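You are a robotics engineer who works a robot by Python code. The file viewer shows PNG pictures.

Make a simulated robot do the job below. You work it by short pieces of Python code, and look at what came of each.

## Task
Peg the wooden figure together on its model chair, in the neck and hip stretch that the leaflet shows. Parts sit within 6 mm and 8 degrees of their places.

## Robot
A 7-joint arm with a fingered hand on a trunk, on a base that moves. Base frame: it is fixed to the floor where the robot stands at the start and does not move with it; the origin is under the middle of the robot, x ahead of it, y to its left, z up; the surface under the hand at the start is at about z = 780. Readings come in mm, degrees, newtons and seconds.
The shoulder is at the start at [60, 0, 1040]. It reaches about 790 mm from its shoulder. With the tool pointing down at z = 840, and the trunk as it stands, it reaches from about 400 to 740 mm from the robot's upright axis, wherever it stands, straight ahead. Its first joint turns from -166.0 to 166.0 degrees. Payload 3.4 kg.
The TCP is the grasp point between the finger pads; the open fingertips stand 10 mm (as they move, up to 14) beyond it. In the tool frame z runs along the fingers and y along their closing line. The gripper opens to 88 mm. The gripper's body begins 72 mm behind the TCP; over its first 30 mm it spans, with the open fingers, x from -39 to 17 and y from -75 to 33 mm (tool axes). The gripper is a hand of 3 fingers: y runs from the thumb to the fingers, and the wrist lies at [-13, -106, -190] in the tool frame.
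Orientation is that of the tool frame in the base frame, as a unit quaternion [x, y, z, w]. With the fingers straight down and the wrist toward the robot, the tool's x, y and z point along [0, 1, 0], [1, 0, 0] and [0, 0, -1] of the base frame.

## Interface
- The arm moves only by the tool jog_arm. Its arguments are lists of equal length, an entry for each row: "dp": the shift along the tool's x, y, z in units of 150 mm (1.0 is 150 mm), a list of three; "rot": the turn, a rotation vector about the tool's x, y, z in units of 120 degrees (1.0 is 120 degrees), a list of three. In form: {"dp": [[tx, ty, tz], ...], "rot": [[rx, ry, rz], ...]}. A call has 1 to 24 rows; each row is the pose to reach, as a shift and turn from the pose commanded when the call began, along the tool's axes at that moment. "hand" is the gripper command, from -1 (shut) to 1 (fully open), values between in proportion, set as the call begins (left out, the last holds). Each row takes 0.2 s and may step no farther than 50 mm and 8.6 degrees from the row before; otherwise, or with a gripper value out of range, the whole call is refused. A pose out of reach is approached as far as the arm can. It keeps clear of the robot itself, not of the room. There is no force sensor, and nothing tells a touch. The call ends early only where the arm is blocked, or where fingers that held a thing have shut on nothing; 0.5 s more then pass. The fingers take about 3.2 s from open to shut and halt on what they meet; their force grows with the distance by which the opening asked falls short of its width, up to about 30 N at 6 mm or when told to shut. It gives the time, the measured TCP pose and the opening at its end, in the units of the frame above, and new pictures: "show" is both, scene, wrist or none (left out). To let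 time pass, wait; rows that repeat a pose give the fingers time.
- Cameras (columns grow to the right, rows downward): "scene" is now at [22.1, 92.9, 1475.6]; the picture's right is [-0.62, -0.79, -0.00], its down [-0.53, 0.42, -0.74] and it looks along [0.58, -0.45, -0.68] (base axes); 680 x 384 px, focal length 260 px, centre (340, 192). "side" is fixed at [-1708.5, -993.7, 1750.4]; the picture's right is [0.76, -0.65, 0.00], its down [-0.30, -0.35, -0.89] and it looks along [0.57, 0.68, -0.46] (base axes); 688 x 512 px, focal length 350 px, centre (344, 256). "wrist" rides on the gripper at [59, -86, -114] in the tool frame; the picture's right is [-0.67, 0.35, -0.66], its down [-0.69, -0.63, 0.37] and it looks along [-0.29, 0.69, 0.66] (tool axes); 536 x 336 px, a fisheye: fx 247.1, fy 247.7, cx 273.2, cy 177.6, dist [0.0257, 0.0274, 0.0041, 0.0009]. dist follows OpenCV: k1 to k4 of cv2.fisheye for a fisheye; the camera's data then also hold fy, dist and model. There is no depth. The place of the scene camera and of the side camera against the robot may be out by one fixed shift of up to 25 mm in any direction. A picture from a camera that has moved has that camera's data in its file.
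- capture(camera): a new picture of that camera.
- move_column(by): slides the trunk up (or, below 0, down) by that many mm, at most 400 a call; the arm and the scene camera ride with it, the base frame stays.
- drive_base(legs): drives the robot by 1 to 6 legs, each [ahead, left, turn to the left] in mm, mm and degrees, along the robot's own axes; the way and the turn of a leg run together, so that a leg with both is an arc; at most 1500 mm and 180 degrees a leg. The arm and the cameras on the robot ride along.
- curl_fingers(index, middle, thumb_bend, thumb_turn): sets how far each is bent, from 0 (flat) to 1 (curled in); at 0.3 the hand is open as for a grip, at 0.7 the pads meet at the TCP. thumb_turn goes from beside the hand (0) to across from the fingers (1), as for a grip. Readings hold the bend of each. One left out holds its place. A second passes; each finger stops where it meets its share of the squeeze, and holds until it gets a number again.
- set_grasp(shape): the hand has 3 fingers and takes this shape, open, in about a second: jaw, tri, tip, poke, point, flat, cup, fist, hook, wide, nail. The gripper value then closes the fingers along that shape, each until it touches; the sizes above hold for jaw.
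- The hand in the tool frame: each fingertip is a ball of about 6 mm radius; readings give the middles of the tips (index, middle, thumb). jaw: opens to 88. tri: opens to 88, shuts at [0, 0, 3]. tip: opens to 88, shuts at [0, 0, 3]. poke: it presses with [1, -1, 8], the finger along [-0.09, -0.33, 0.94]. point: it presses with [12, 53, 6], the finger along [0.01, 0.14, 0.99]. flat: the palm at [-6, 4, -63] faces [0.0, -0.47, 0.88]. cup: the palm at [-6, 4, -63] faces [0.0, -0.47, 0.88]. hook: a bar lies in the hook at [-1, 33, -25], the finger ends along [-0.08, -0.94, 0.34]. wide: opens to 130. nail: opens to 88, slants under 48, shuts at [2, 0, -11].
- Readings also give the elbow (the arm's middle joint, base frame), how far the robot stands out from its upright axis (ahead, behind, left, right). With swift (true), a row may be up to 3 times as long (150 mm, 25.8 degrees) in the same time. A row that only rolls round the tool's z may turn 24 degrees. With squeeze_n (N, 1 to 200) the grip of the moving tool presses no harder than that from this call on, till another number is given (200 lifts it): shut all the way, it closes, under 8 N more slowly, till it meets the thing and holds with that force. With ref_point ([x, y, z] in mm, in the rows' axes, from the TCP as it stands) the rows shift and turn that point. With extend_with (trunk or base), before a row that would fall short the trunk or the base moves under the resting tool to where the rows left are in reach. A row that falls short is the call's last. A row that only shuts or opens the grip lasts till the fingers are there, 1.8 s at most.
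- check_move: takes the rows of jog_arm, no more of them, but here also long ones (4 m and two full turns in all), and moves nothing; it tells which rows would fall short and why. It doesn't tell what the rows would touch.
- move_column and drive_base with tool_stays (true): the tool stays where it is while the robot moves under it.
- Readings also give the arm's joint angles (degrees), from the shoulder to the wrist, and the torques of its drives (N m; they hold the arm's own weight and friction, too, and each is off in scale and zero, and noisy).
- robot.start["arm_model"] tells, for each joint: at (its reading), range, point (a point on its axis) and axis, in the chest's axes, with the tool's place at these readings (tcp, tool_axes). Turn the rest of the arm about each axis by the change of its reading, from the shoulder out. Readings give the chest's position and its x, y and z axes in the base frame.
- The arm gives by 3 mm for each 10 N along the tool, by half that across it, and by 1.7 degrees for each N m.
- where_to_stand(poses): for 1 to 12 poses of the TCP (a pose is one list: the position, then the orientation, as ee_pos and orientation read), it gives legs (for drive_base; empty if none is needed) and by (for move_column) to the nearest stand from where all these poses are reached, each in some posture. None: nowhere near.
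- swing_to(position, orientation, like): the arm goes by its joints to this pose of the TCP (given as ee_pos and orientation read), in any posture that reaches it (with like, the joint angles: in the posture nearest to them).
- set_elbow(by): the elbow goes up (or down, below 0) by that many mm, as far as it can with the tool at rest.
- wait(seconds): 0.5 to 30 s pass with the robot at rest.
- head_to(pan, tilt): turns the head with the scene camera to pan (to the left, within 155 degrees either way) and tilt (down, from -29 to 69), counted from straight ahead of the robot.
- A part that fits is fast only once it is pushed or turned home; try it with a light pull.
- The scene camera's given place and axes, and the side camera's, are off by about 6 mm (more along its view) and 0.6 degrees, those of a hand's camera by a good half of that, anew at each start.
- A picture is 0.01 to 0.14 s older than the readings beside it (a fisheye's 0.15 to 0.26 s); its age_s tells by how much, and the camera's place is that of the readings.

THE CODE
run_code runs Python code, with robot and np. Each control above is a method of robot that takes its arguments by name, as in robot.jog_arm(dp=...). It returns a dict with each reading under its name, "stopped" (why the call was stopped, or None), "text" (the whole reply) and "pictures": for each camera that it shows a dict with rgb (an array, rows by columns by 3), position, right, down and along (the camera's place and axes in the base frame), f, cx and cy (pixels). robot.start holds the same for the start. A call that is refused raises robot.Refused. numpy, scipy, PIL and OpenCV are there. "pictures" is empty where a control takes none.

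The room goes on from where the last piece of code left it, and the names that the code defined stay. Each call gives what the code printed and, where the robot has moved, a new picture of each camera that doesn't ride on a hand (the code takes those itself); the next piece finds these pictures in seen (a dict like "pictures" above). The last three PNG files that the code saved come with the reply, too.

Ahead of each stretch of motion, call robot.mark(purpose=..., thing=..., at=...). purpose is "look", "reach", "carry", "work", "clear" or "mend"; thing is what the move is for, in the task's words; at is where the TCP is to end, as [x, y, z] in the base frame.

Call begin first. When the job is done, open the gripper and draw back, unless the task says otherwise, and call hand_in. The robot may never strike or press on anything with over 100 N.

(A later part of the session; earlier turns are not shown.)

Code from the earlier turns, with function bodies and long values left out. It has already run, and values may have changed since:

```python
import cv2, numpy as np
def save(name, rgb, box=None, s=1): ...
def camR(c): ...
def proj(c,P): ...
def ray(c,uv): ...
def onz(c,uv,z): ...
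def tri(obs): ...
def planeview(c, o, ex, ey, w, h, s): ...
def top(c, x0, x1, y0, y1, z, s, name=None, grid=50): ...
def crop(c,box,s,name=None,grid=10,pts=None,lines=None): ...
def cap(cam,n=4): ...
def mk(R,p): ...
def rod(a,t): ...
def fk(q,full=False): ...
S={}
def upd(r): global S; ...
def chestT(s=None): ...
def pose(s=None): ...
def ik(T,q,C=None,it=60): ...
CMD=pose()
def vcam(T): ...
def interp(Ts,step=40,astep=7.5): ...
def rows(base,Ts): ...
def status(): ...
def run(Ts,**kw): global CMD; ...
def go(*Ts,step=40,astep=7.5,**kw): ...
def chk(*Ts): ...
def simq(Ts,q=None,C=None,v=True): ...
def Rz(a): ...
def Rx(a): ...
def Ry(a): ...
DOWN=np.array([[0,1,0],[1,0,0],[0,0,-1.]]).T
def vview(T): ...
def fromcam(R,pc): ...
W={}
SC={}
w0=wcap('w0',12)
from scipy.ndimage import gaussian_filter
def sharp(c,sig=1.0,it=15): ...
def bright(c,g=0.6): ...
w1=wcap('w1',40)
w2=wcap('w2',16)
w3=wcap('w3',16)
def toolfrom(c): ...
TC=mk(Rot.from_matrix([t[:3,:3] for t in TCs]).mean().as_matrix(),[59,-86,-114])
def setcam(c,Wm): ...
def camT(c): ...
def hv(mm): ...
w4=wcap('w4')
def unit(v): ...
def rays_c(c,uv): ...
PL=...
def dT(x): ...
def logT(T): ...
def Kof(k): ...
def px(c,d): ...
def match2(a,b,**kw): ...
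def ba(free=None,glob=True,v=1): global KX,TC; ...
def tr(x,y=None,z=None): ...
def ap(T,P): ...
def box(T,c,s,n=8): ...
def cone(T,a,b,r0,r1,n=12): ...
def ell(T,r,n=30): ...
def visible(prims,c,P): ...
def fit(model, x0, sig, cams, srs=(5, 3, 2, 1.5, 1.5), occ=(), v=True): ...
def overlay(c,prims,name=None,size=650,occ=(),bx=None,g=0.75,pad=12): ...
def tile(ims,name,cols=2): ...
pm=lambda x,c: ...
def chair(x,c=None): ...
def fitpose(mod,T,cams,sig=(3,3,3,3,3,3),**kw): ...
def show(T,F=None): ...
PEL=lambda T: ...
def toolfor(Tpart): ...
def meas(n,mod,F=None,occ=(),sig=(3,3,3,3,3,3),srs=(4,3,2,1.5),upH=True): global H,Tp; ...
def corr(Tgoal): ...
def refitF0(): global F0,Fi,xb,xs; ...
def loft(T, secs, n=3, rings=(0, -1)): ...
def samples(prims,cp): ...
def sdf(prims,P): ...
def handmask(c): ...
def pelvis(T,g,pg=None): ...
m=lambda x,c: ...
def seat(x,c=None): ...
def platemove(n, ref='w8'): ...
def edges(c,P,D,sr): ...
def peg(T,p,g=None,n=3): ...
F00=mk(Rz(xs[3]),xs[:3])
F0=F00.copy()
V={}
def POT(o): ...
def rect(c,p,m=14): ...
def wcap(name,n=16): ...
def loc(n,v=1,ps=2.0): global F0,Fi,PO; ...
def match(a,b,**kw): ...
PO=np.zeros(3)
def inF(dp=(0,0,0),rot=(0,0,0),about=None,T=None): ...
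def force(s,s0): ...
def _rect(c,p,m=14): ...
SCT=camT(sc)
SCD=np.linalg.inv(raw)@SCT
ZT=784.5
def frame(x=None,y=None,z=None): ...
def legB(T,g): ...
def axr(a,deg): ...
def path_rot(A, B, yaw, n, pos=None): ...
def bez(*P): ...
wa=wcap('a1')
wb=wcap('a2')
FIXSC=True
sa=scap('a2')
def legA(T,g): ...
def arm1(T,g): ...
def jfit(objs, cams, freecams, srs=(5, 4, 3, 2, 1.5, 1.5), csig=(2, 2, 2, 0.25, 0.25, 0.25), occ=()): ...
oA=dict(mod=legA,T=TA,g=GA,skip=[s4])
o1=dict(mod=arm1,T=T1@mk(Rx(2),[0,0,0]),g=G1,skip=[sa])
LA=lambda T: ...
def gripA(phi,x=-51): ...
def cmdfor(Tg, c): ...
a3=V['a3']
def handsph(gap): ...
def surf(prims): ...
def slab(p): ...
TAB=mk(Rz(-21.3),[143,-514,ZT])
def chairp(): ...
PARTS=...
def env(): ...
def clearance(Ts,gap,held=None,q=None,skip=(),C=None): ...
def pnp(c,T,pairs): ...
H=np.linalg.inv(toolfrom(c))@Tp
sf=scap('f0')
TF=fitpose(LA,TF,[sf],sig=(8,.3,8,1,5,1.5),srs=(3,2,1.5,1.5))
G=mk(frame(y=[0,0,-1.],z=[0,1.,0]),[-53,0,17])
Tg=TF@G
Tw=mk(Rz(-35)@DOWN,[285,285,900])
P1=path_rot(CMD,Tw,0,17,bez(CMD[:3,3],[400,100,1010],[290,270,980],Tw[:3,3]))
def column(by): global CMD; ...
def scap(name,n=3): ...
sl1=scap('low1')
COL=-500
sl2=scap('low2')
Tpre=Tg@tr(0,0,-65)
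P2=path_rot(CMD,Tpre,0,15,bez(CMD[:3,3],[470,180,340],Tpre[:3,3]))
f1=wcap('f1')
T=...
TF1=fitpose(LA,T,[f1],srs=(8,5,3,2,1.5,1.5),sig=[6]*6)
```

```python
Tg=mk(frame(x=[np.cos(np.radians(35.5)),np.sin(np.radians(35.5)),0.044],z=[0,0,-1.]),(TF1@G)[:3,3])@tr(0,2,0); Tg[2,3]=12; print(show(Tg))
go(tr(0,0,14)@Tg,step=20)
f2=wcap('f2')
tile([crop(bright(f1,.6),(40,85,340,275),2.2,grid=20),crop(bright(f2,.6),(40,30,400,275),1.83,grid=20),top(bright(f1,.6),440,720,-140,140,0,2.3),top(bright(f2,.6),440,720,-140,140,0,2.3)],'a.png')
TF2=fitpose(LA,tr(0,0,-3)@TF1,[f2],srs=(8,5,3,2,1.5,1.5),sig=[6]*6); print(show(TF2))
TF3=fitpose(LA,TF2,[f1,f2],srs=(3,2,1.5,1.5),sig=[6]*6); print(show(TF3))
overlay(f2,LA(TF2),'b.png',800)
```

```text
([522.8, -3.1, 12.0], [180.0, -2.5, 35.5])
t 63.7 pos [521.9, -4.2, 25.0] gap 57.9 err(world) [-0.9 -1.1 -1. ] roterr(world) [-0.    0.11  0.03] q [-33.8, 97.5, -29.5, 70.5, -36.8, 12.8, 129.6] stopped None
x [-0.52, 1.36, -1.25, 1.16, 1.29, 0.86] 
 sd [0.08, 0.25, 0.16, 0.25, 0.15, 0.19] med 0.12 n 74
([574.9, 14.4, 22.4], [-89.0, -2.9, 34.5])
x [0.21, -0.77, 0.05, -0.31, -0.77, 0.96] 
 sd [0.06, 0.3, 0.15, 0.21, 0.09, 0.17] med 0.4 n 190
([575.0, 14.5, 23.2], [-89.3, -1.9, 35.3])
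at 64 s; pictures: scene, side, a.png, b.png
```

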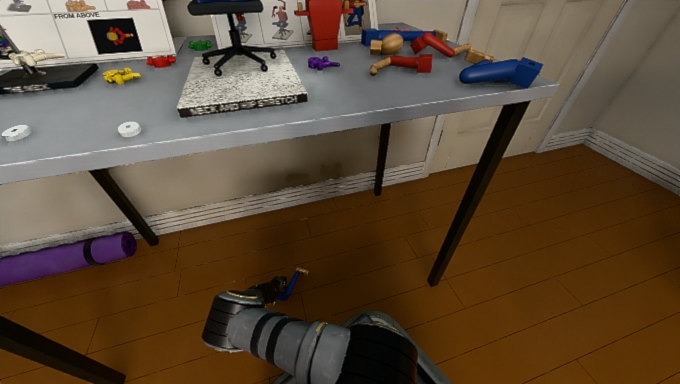

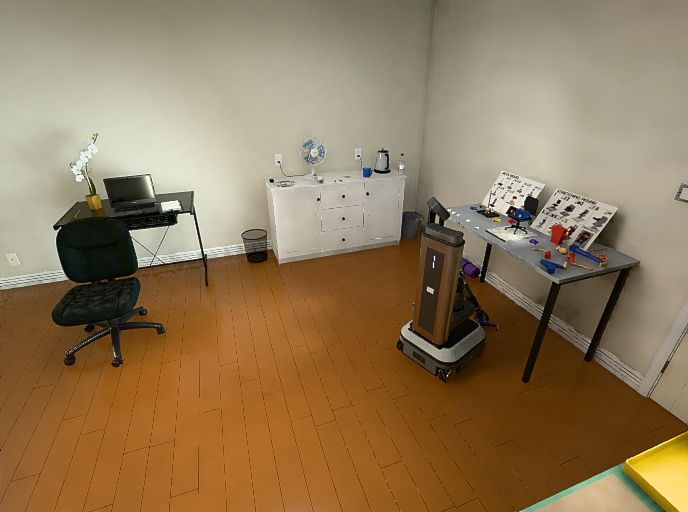

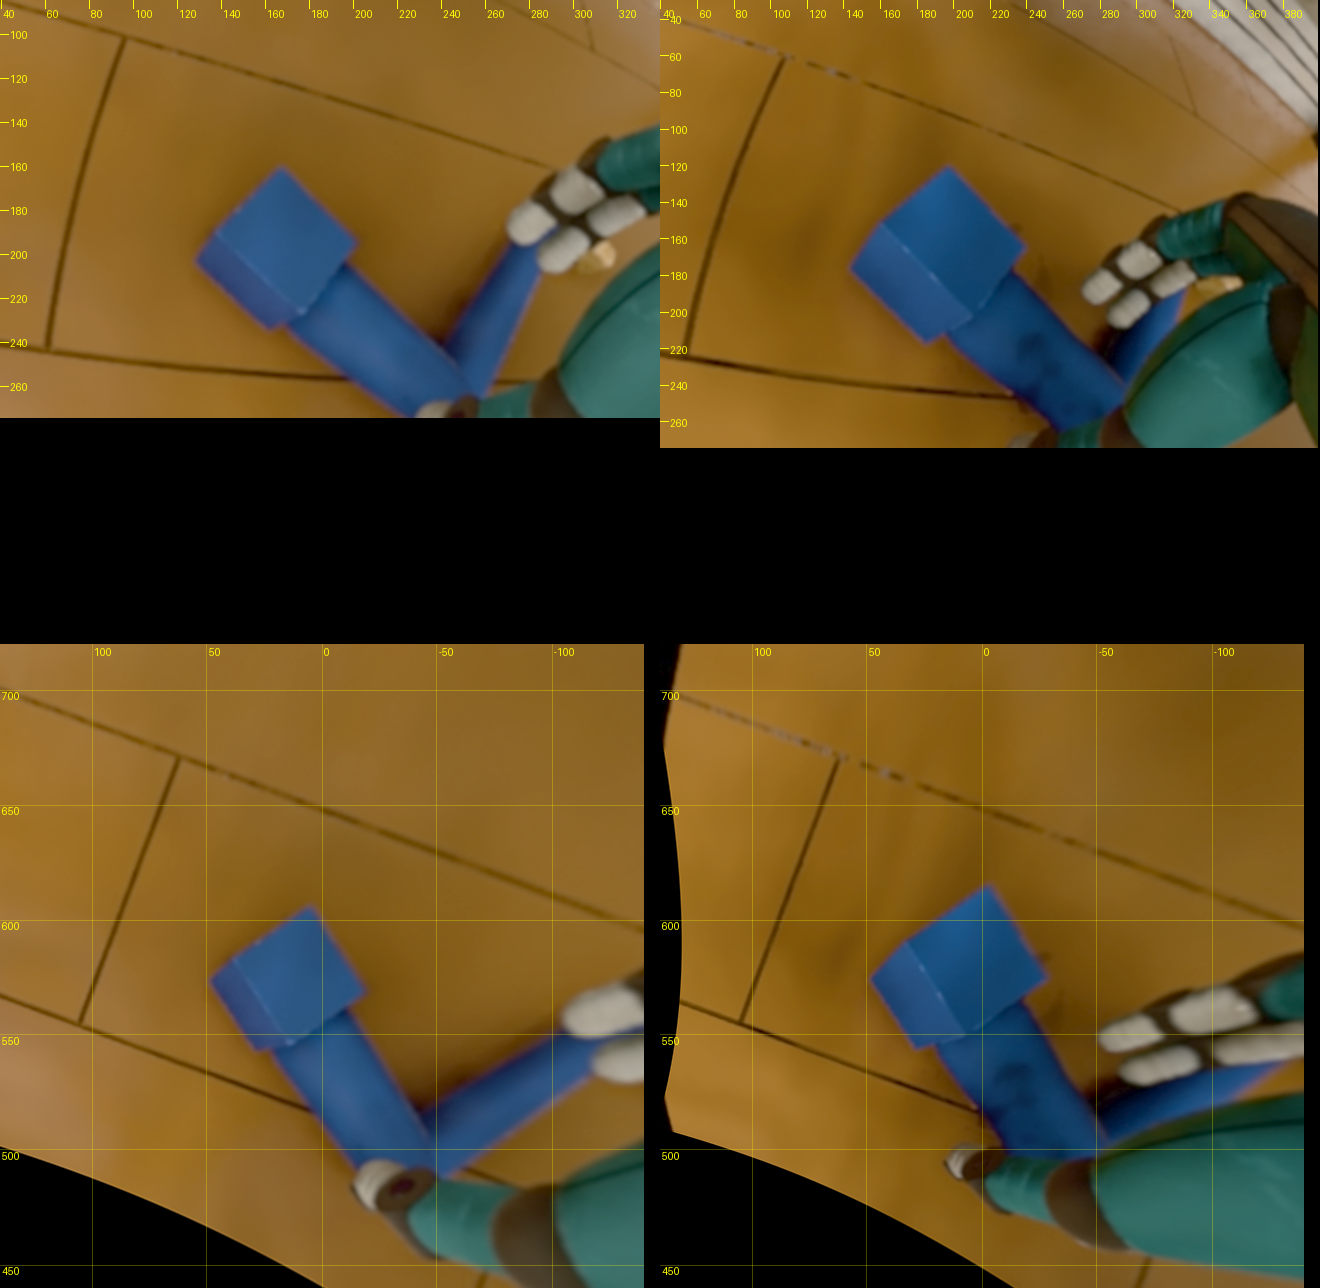

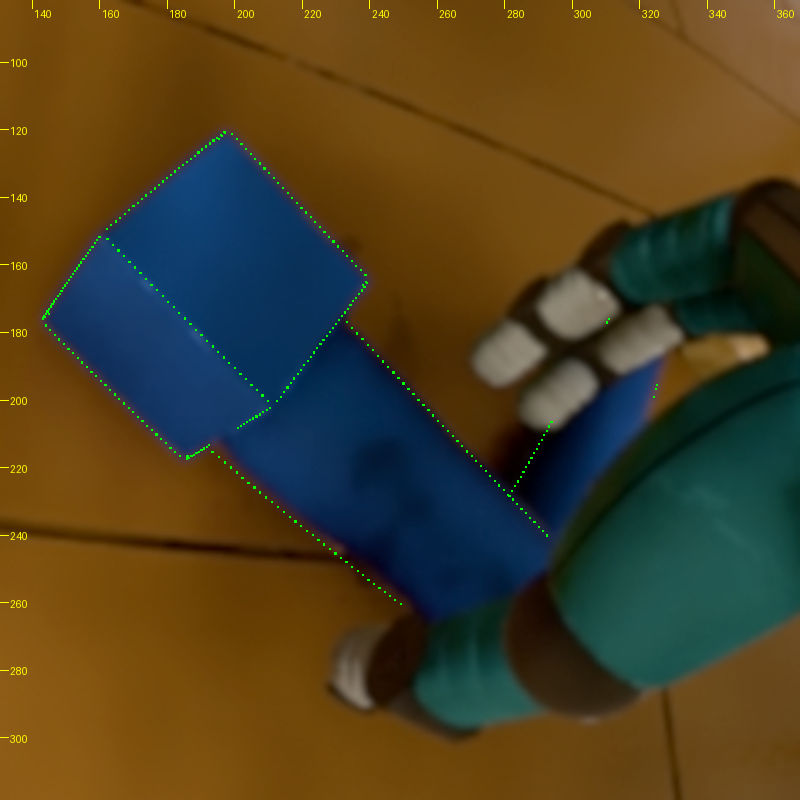

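```python
def gfit(mod,g,sg,groups,srs=(3,2,1.5,1.5),sT=[3]*6):
    # groups: list of [T,[cams]]
    n=len(g); gi={id(c):k for k,gr in enumerate(groups) for c in gr[1]}
    x=fit(lambda x,c:mod(groups[gi[id(c)]][0]@dT(x[n+6*gi[id(c)]:]),x[:n]),list(g)+[0]*6*len(groups),list(np.broadcast_to(sg,n))+list(sT)*len(groups),[c for gr in groups for c in gr[1]],srs=srs,v=False)
    print(np.round(x[:n],1).tolist()); Ts=[gr[0]@dT(x[n+6*k:]) for k,gr in enumerate(groups)]
    for T in Ts: print(show(T))
    return x[:n],Ts
a5=V['a5']; T5=fitpose(LA,toolfrom(a5)@H,[a5],v=False)
g,Ts=gfit(legA,oA['g'],2,[[oA['T'],[w0,sa,wa,wb,a3]],[T5,[a5]],[TF1,[f1]],[TF2,[f2]]],srs=(4,3,2,2,1.5,1.5))
def seams(c,z,u0,u1,v0,v1):
    R=Rz(-21.3); im=planeview(c,R@[u0,v0,z],R[:,1],R[:,0],v1-v0,u1-u0,4).astype(float).mean((1,2)); d=gaussian_filter(im,30)-gaussian_filter(im,3)
    from scipy.signal import find_peaks
    return np.round(u0+find_peaks(d,height=1.2,distance=200)[0]/4,2)
print(seams(sf,0,380,900,380,440),seams(f1,0,420,760,240,270),seams(f2,0,420,760,240,270),seams(sl2,0,150,900,-250,-150))
tile([overlay(c,legA(T,g)) for c,T in zip([wa,a5,f1,f2],Ts)],'a.png')
```

```text
[35.5, 33.8, 32.0, 16.8, 16.0, -84.4, 15.8, 13.6, 12.7, -88.2, -98.3, 8.4, -105.4, 51.5, 17.4, 12.3]
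([318.8, -183.9, 801.2], [89.7, -2.3, 124.5])
([311.0, -180.2, 888.6], [84.3, 4.0, 125.7])
([574.4, 15.1, 26.0], [-90.1, -3.4, 34.9])
([575.1, 13.9, 21.7], [-89.3, -2.7, 34.2])
[478.   599.75 686.  ] [478.75 603.75 728.  ] [425.   479.5  604.   728.25] [282.   364.75 487.5  610.25 732.25 854.  ]
at 64 s; pictures: a.png
```

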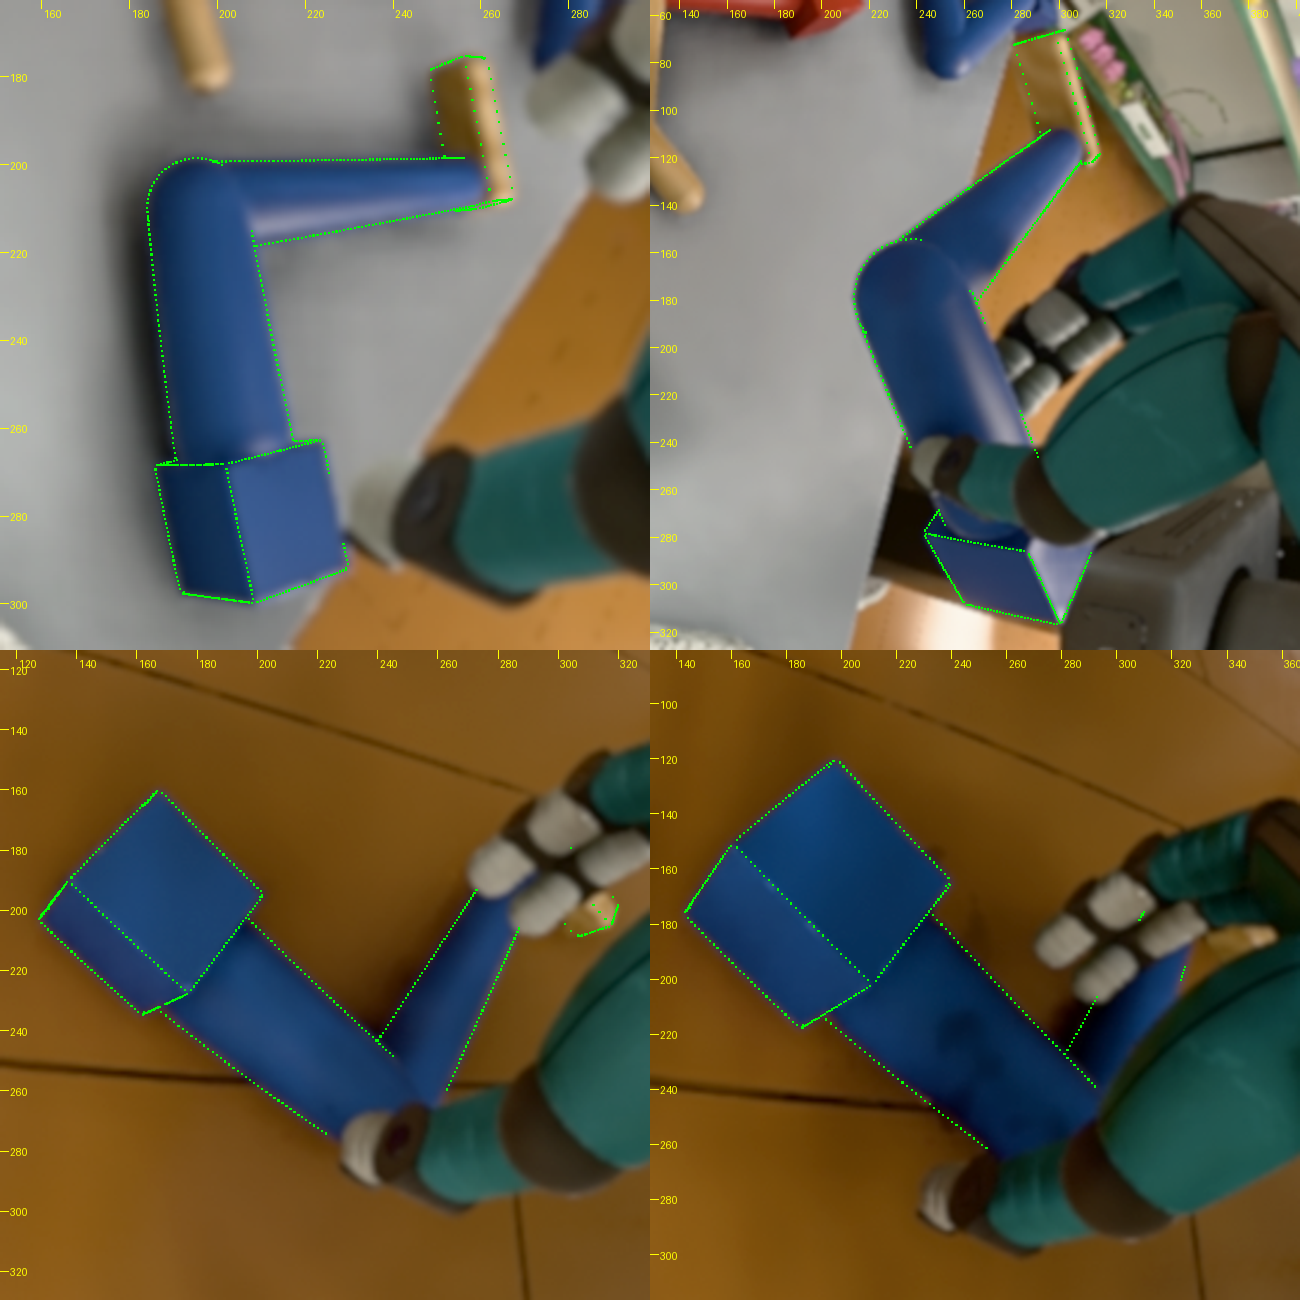

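```python
oA['g']=g
dtc=np.array([2,-0.5,3.]); TC[:3,3]+=dtc; SH=tr(-0.3,2.05,-3)
seen_=set()
for c in list(W.values())+[c for n,c in V.items() if n[0]!='f']+list(SC.values())+[w0,w1,w2,w3,w4]:
    if id(c) not in seen_: seen_.add(id(c)); setcam(c,SH@camT(c))
for c in (f1,f2): setcam(c,c['T']@TC)
for p in PL.values(): p['o']=p['o']+SH[:3,3]
F00=SH@F00; F0=SH@F0; Fi=np.linalg.inv(F0); SCT=SH@SCT; ZT-=3; TAB=SH@TAB; o1['T']=SH@o1['T']; oA['T']=SH@oA['T']
TF2=fitpose(LA,tr(f2['T'][:3,:3]@dtc)@Ts[3],[f2]); print(show(TF2))
G=mk(frame(y=[0,0,-1.],z=[0,1.,0]),[-52,0,16.3])
p=(TF2@G)[:3,3]; print(p)
Tg=mk(Rz(-1)@CMD[:3,:3],[p[0]+0.6,p[1]+0.8,12.7])
go(mk(Tg[:3,:3],Tg[:3,3]+[0,0,7]),Tg,step=7)
run([CMD],hand=-1,squeeze_n=9); print(S['fingertips'],S['bend'])
f3=wcap('f3'); Tp=fitpose(LA,TF2,[f3],srs=(8,5,3,2,1.5)); H=np.linalg.inv(toolfrom(f3))@Tp; print(show(toolfrom(f3),Tp),ap(np.linalg.inv(H),S['fingertips']))
overlay(f3,LA(Tp),'a.png',900)
```

```text
x [-0.0, 0.0, -0.0, 0.02, 0.01, -0.01] 
 sd [0.07, 0.24, 0.15, 0.26, 0.15, 0.19] med 0.17 n 88
([576.5, 15.5, 18.7], [-89.3, -2.7, 34.2])
[524.417  -0.261  16.464]
t 64.8 pos [523.8, -1.0, 11.5] gap 57.9 err(world) [-1.2 -1.5 -1.2] roterr(world) [ 0.06  0.02 -0.17] q [-31.1, 99.7, -26.6, 65.3, -40.5, 16.6, 131.9] stopped None
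t 67.4 pos [523.7, -1.1, 11.1] gap 14.3 err(world) [-1.3 -1.6 -1.6] roterr(world) [ 0.06  0.02 -0.17] q [-31.1, 99.8, -26.7, 65.3, -40.5, 16.5, 132.0] stopped None
[[5.0, 11.4, 2.8], [-9.1, 10.8, 3.0], [-0.1, -13.9, 1.8]] [0.66, 0.66, 0.63, 1.0]
x [1.83, -2.12, 0.97, 9.05, -0.78, 8.95] 
 sd [0.12, 0.15, 0.12, 0.19, 0.22, 0.24] med 0.17 n 82
([-53.0, 18.2, 13.7], [-99.7, 0.0, -8.8]) [[-47.884  18.231   1.974]
 [-61.775  20.671   2.536]
 [-52.418  22.253  27.081]]
at 67 s; pictures: scene, side, a.png
```

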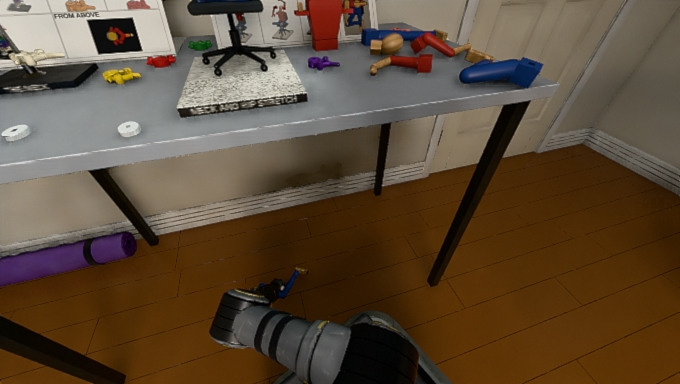

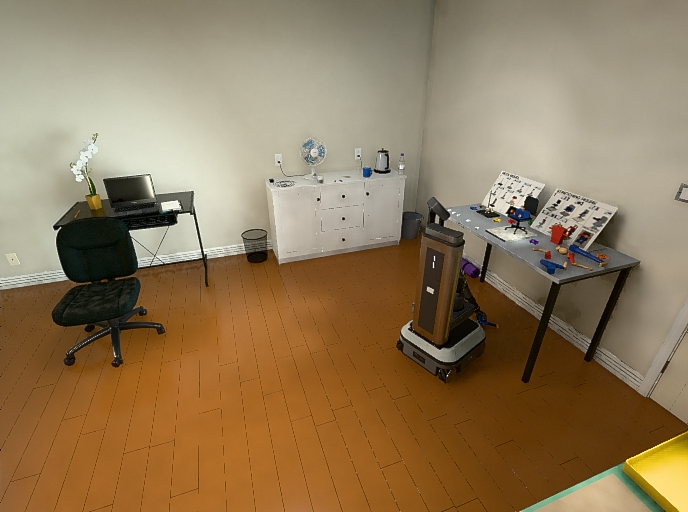

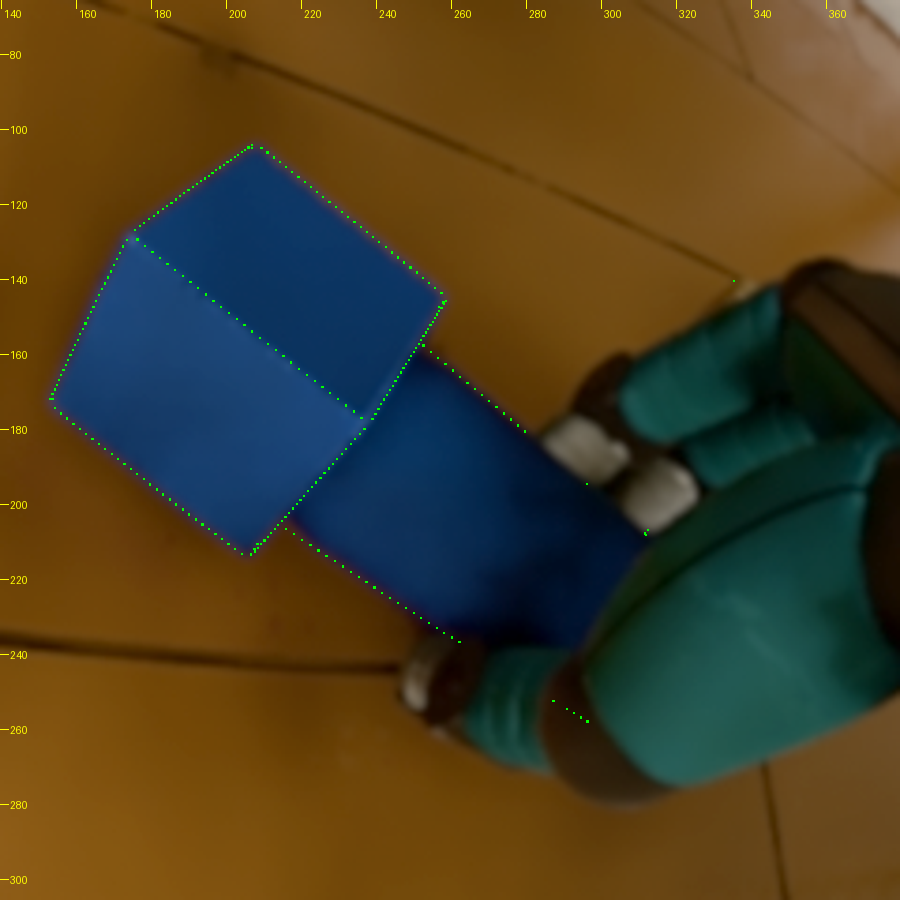

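```python
def inhand(n,mod,name='a.png',srs=(8,5,3,2,1.5),sig=[4]*6):
    global Tp,H
    c=wcap(n); Tp=fitpose(mod,toolfrom(c)@H,[c],srs=srs,sig=sig); H=np.linalg.inv(toolfrom(c))@Tp
    print('tool in part',show(np.linalg.inv(H)),S['fingertips'],S['bend']); overlay(c,mod(Tp),name,800); return c
go(tr(0,0,8)@CMD,tr(0,0,45)@CMD,step=12)
f4=inhand('f4',LA)
```

```text
t 69.7 pos [522.9, 0.8, 57.5] gap 10.5 err(world) [-2.1  0.3 -0.2] roterr(world) [ 0.17  0.05 -0.16] q [-34.0, 90.2, -27.9, 76.9, -40.4, 13.8, 130.5] stopped None
x [1.83, -5.25, 3.01, 2.25, -8.71, -7.43] 
 sd [0.08, 0.17, 0.2, 0.42, 0.13, 0.14] med 0.13 n 69
tool in part ([-55.2, 16.8, 18.3], [-102.7, 8.5, -1.5]) [[4.9, 7.0, 1.8], [-9.1, 4.7, 1.6], [-0.5, -9.4, 1.3]] [0.7, 0.71, 0.64, 1.0]
at 70 s; pictures: scene, side, a.png
```

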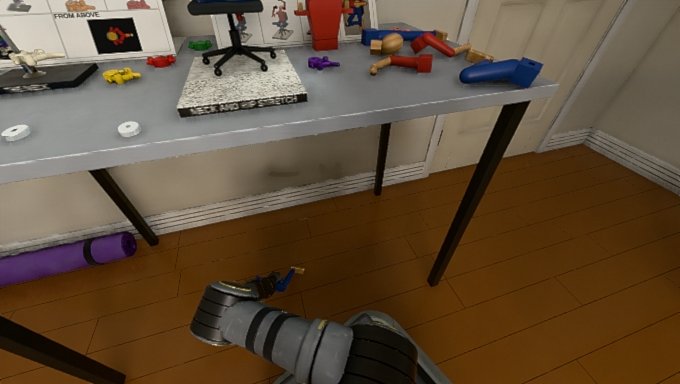

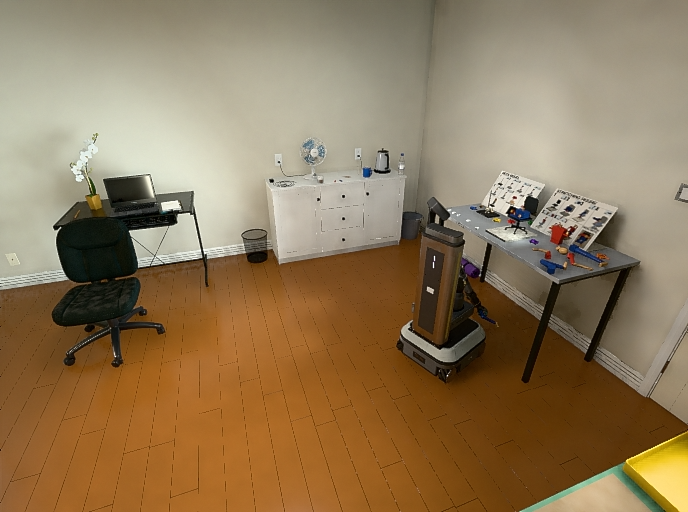

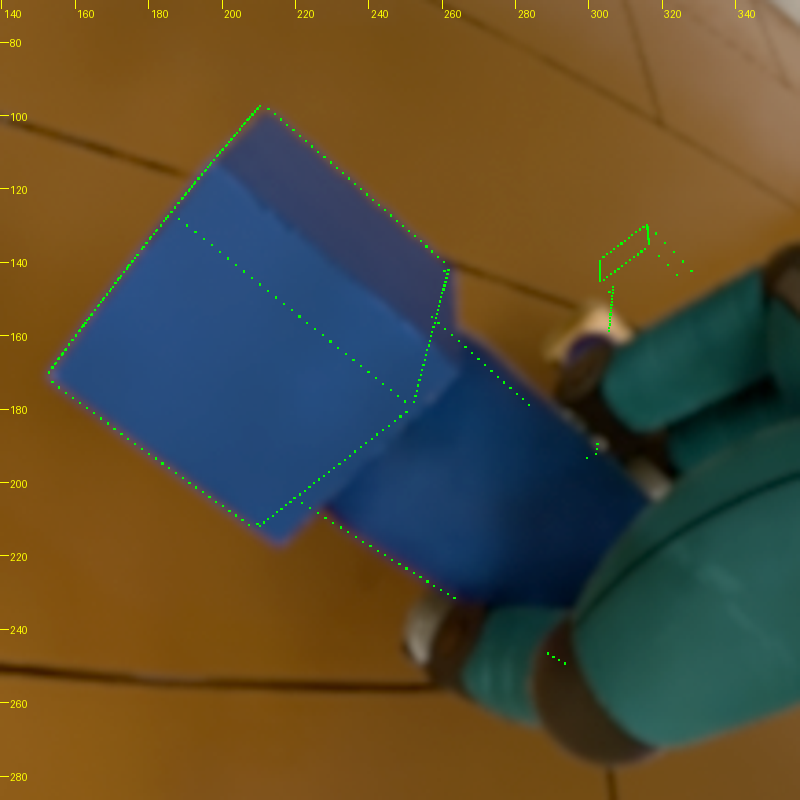

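```python
T=pnp(f4,Tp,[((17.7,16.9,32),(153,171)),((-17.7,16.9,32),(215,217)),((-17.7,-16.9,32),(265,169)),((17.7,-16.9,32),(198,112)),((17.7,-16.9,0),(211,98)),((-17.7,-16.9,0),(263,142)),((-88,0,-98),(301,168))])
Tp=fitpose(LA,T,[f4],srs=(3,2,1.5)); H=np.linalg.inv(toolfrom(f4))@Tp
print(show(np.linalg.inv(H)),show(Tp),'foot',ap(Tp,[[-80,9,-110],[-131,9,-110]]),'thigh axis in tool',ap(H,[[-40,0,16.3],[-52,0,16.3],[-64,0,16.3]]))
overlay(f4,LA(Tp),'a.png',800)
tile([crop(bright(cap('scene',2),.5),(240,255,320,320),8),crop(bright(cap('side',2),.5),(460,290,510,335),12)],'b.png')
```

```text
pnp res [-0.4  0.   0.2  0.3 -0.2 -0.7 -0.5 -0.2  1.1  0.3  0.1  0.7 -0.3 -0.5]
x [-0.07, -0.22, 0.41, 0.0, 0.04, -0.14] 
 sd [0.06, 0.09, 0.16, 0.14, 0.1, 0.13] med 0.21 n 89
([-54.2, 20.8, 6.5], [-117.6, 5.7, -4.1]) ([573.4, 24.7, 74.5], [-62.7, -1.6, 41.3]) foot [[ 576.309  -97.311   13.865]
 [ 538.017 -130.966   12.456]] thigh axis in tool [[ 14.548  -0.87  -22.733]
 [  2.638   0.588 -22.94 ]
 [ -9.271   2.046 -23.147]]
at 70 s; pictures: a.png, b.png
```

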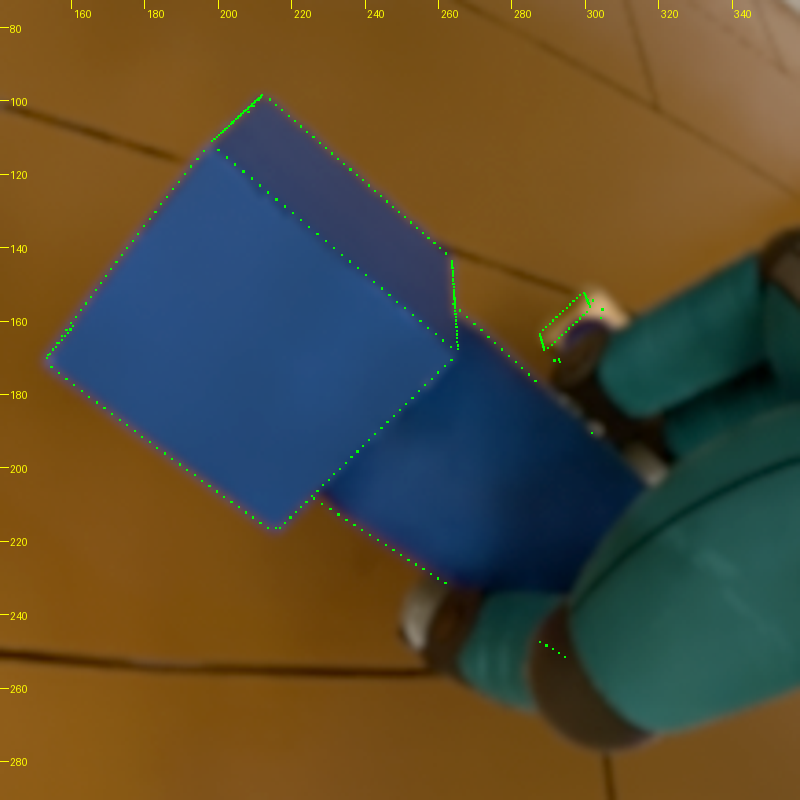

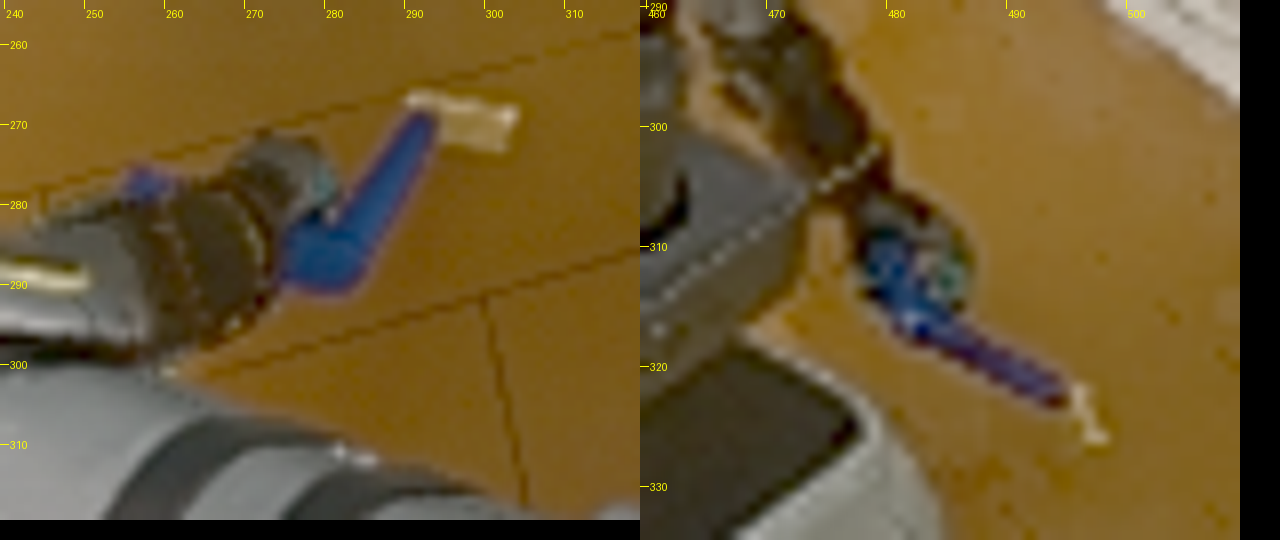

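```python
Tw2=mk(Rz(-42)@DOWN,[305,295,420])
A=tr(0,0,90)@CMD
P=interp([CMD,A],15)+path_rot(A,Tw2,0,18,bez(A[:3,3],[515,40,380],[400,230,420],Tw2[:3,3]))
Hh=tr(2,0,-23)@mk(frame(x=[1,0,0.],z=[0,0,-1.]),[0,0,0])@tr(52,0,-16)
clearance(P[::3]+P[-1:],0,lambda T:LA(T@Hh)); chk(*P)
run(P)
f5=wcap('f5'); crop(bright(f5,.7),(110,60,370,320),4,'a.png'); print(S['fingertips'],S['bend'])
```

```text
0 [525   1  73] [-35  87 -28  80 -41  13 130]  hand18-base 157 | arm11-base 123 | part130-base 221
1 [525   1 118] [-36  78 -29  89 -42  13 128]  hand18-base 162 | arm11-base 145 | part130-base 219
2 [522   8 185] [-37  64 -28  99 -43  16 123]  hand18-base 183 | arm5-table 122 | part130-base 217
3 [504  46 276] [-42  44 -27 109 -44  25 116]  hand16-base 212 | arm7-table 101 | part130-base 200
4 [473  99 340] [-49  30 -25 114 -42  37 113]  hand18-table 178 | arm9-table 102 | part130-base 170
5 [433 158 383] [-58  22 -22 115 -40  48 114]  hand18-table 149 | arm10-table 117 | part126-base 132
6 [386 218 407] [-66  19 -18 113 -38  58 118]  hand18-table 163 | arm11-table 148 | part126-base 96
7 [337 269 418] [-72  20 -13 109 -35  65 122]  hand1-base 177 | arm10-table 187 | part105-base 67
8 [305 295 420] [-76  20 -11 107 -34  69 124]  hand1-base 168 | arm8-table 210 | part105-base 57
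every row is in reach
fingertips at the last pose, as now bent (base frame): [[313.0, 293.0, 418.0], [302.0, 284.0, 418.0], [298.0, 300.0, 419.0]]
t 75.0 pos [305.4, 296.1, 419.2] gap 8.8 err(world) [ 0.4  1.1 -0.8] roterr(world) [ 0.15 -0.06  0.05] q [-74.9, 20.5, -10.1, 107.4, -34.2, 68.5, 124.5] stopped None
[[4.9, 7.0, 1.8], [-8.9, 4.9, 1.6], [-0.1, -9.7, 2.2]] [0.7, 0.71, 0.65, 1.0]
at 75 s; pictures: scene, side, a.png
```

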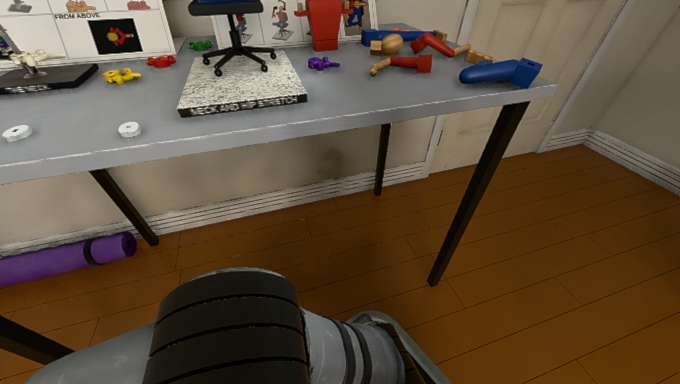

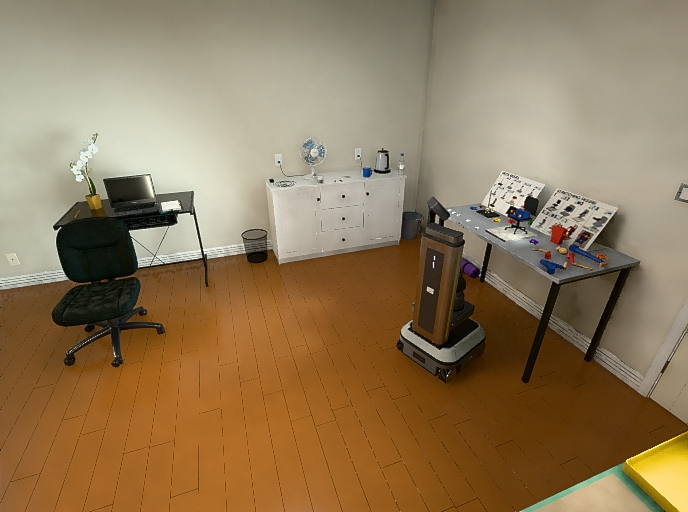

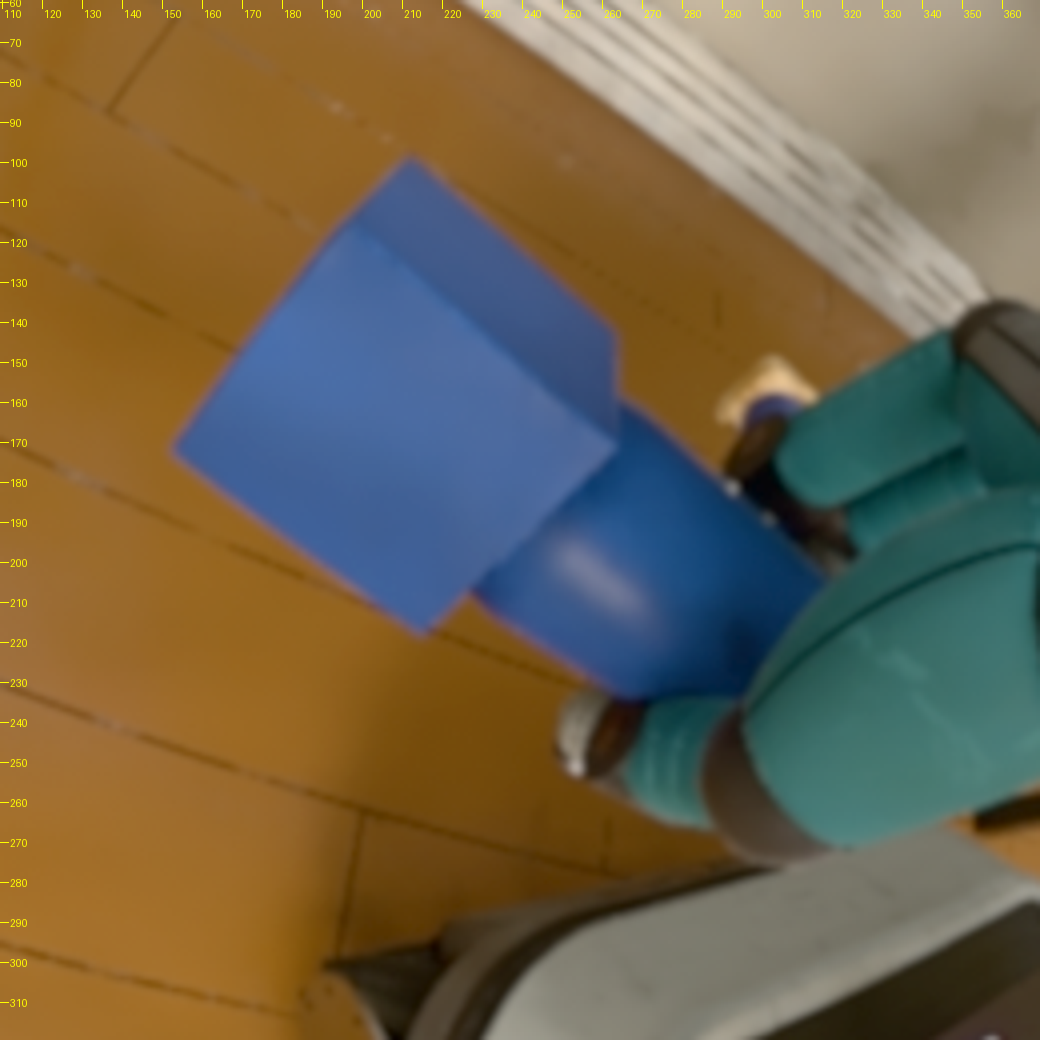

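```python
Tp=fitpose(LA,toolfrom(f5)@H,[f5],srs=(3,2,1.5)); H=np.linalg.inv(toolfrom(f5))@Tp; print(show(np.linalg.inv(H)))
for dz in (200,300,350,400,500): clearance([tr(0,0,dz)@CMD],0,lambda T:LA(T@H),C=tr(0,0,dz)@chestT())
FA=F0@tr(-40,-21,5); Th=toolfor(FA@tr(-22,0,32)); A=tr(0,0,500)@CMD
P=path_rot(A,Th,0,20,bez(A[:3,3],[350,200,1030],[400,0,1030],Th[:3,3]))
print(np.linalg.norm(logT(np.linalg.inv(A)@P[0])[3:]))
clearance(P[1::2]+[toolfor(FA)],0,lambda T:LA(T@H),C=tr(0,0,500)@chestT());
```

```text
x [-0.04, -0.23, 0.8, -1.11, 0.01, 0.04] 
 sd [0.05, 0.07, 0.13, 0.13, 0.09, 0.12] med 0.17 n 90
([-54.1, 21.0, 6.1], [-116.5, 5.8, -4.0])
0 [305 295 620] [-75  21 -10 107 -34  69 125]  hand9-table 125 | arm13-table 192 | part4-table 149
0 [305 295 720] [-75  21 -10 107 -34  69 125]  hand7-table 99 | arm0-table 214 | part131-table 70
0 [305 295 770] [-75  21 -10 107 -34  69 125]  hand5-table 100 | arm0-table 229 | part131-table 37
0 [305 295 820] [-75  21 -10 107 -34  69 125]  hand5-table 116 | arm0-table 252 | part106-table 36
0 [305 295 920] [-75  21 -10 107 -34  69 125]  hand3-table 182 | arm0-low 311 | part95-table 107
4.824507646402833
0 [319 264 950] [-71  11 -12 112 -31  67 123]  hand3-table 192 | arm0-low 311 | part95-table 119
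1 [333 227 973] [-67   3 -16 116 -27  66 121]  hand0-table 199 | arm0-low 311 | part92-table 126
2 [347 188 990] [-62  -4 -20 119 -23  65 117]  hand0-table 205 | arm0-low 311 | part91-table 128
3 [ 362  147 1001] [-57  -9 -26 121 -19  63 112]  hand4-table 209 | arm0-low 311 | part91-table 126
4 [ 378  105 1006] [-53 -12 -33 122 -13  62 106]  hand5-chair 186 | arm0-low 311 | part95-chair 118
5 [ 395   65 1005] [-50 -10 -42 120  -6  61  98]  hand5-chair 159 | arm13-chair 295 | part95-chair 106
6 [412  28 998] [-47  -5 -52 117   6  61  87]  hand5-chair 132 | arm13-chair 258 | part94-chair 91
7 [430  -5 986] [-43   8 -60 113  25  65  73]  hand5-chair 103 | arm13-chair 219 | part93-chair 73
8 [449 -32 969] [-31  21 -59 109  41  71  64]  hand5-chair 72 | arm13-chair 183 | part29-pelvis 51
9 [470 -52 946] [-20  31 -55 104  52  77  62]  hand5-chair 40 | arm13-chair 153 | part27-pelvis 17
10 [490 -60 914] [-15  39 -51  99  57  76  60]  hand7-chair 9 | arm13-chair 121 | part60-pelvis -3
at 75 s; pictures: none, as the robot has not moved
```

```python
robot.mark(purpose='carry',thing='bent leg of the wooden figure',at=toolfor(FA)[:3,3].tolist())
r=column(250); COL=-250; sl3=scap('low3')
if not r['stopped']:
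    r=column(250); COL=0
    P=path_rot(CMD,Th,0,20,bez(CMD[:3,3],[350,200,1030],[400,0,1030],Th[:3,3]))
    if not r['stopped']:
        run(P)
        c=meas('g1',LA,FA); sg=scap('g1')
        FA=F0@tr(-40,-21,5); print(show(Tp,FA))
        overlay(c,LA(Tp)+PEL(F0),'a.png',1300,bx=(0,0,536,336)); overlay(sg,LA(Tp)+PEL(F0),'b.png',800)
```

```text
t 78.4 pos [304.4, 295.1, 668.5] gap 8.8 err(world) [-0.6  0.1 -1.5] roterr(world) [ 0.   -0.    0.16] q [-73.8, 20.5, -8.8, 107.5, -34.6, 68.5, 124.9] stopped None
[-1.0, 0.4, 788.6] [-263.0, 327.0] [99.5, 115.5, 1021.7]
t 82.1 pos [303.7, 296.2, 919.5] gap 9.6 err(world) [-1.3  1.2 -0.5] roterr(world) [0.1  0.05 0.01] q [-73.8, 20.4, -8.8, 107.4, -34.6, 68.7, 124.8] stopped None
[0.1, 2.6, 1039.2] [-513.0, 77.0] [98.3, 116.9, 1272.6]
t 86.6 pos [470.2, -53.1, 943.5] gap 10.6 err(world) [ 0.7 -1.1 -2.9] roterr(world) [ 0.07 -0.16 -0.1 ] q [-17.4, 29.4, -51.0, 104.0, 50.6, 75.1, 63.1] stopped None
loc g1 {'plate': (91, 0.07)} plate [ 4.19 -0.14  0.15] sd [1.22 1.21 0.51] [0. 0. 0.] vis-read [0.3 1.8 4.4]
x [0.08, -1.88, -1.45, -2.23, -0.01, -0.82] 
 sd [0.05, 0.09, 0.17, 0.13, 0.09, 0.13] med 0.34 n 92
PART in goal frame ([-21.1, -0.3, 32.0], [-2.1, -0.1, -0.3]) in hand ([56.1, 10.1, -16.1], [114.1, -0.3, -6.7]) vis-cmd [0.6 1.  1.4] nm 0 tq [0.87, -5.99, -2.48, -6.08, 0.32, 0.13, -0.06]
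([-21.1, -0.3, 32.0], [-2.1, -0.1, -0.3])
at 87 s; pictures: scene, side, a.png, b.png
```

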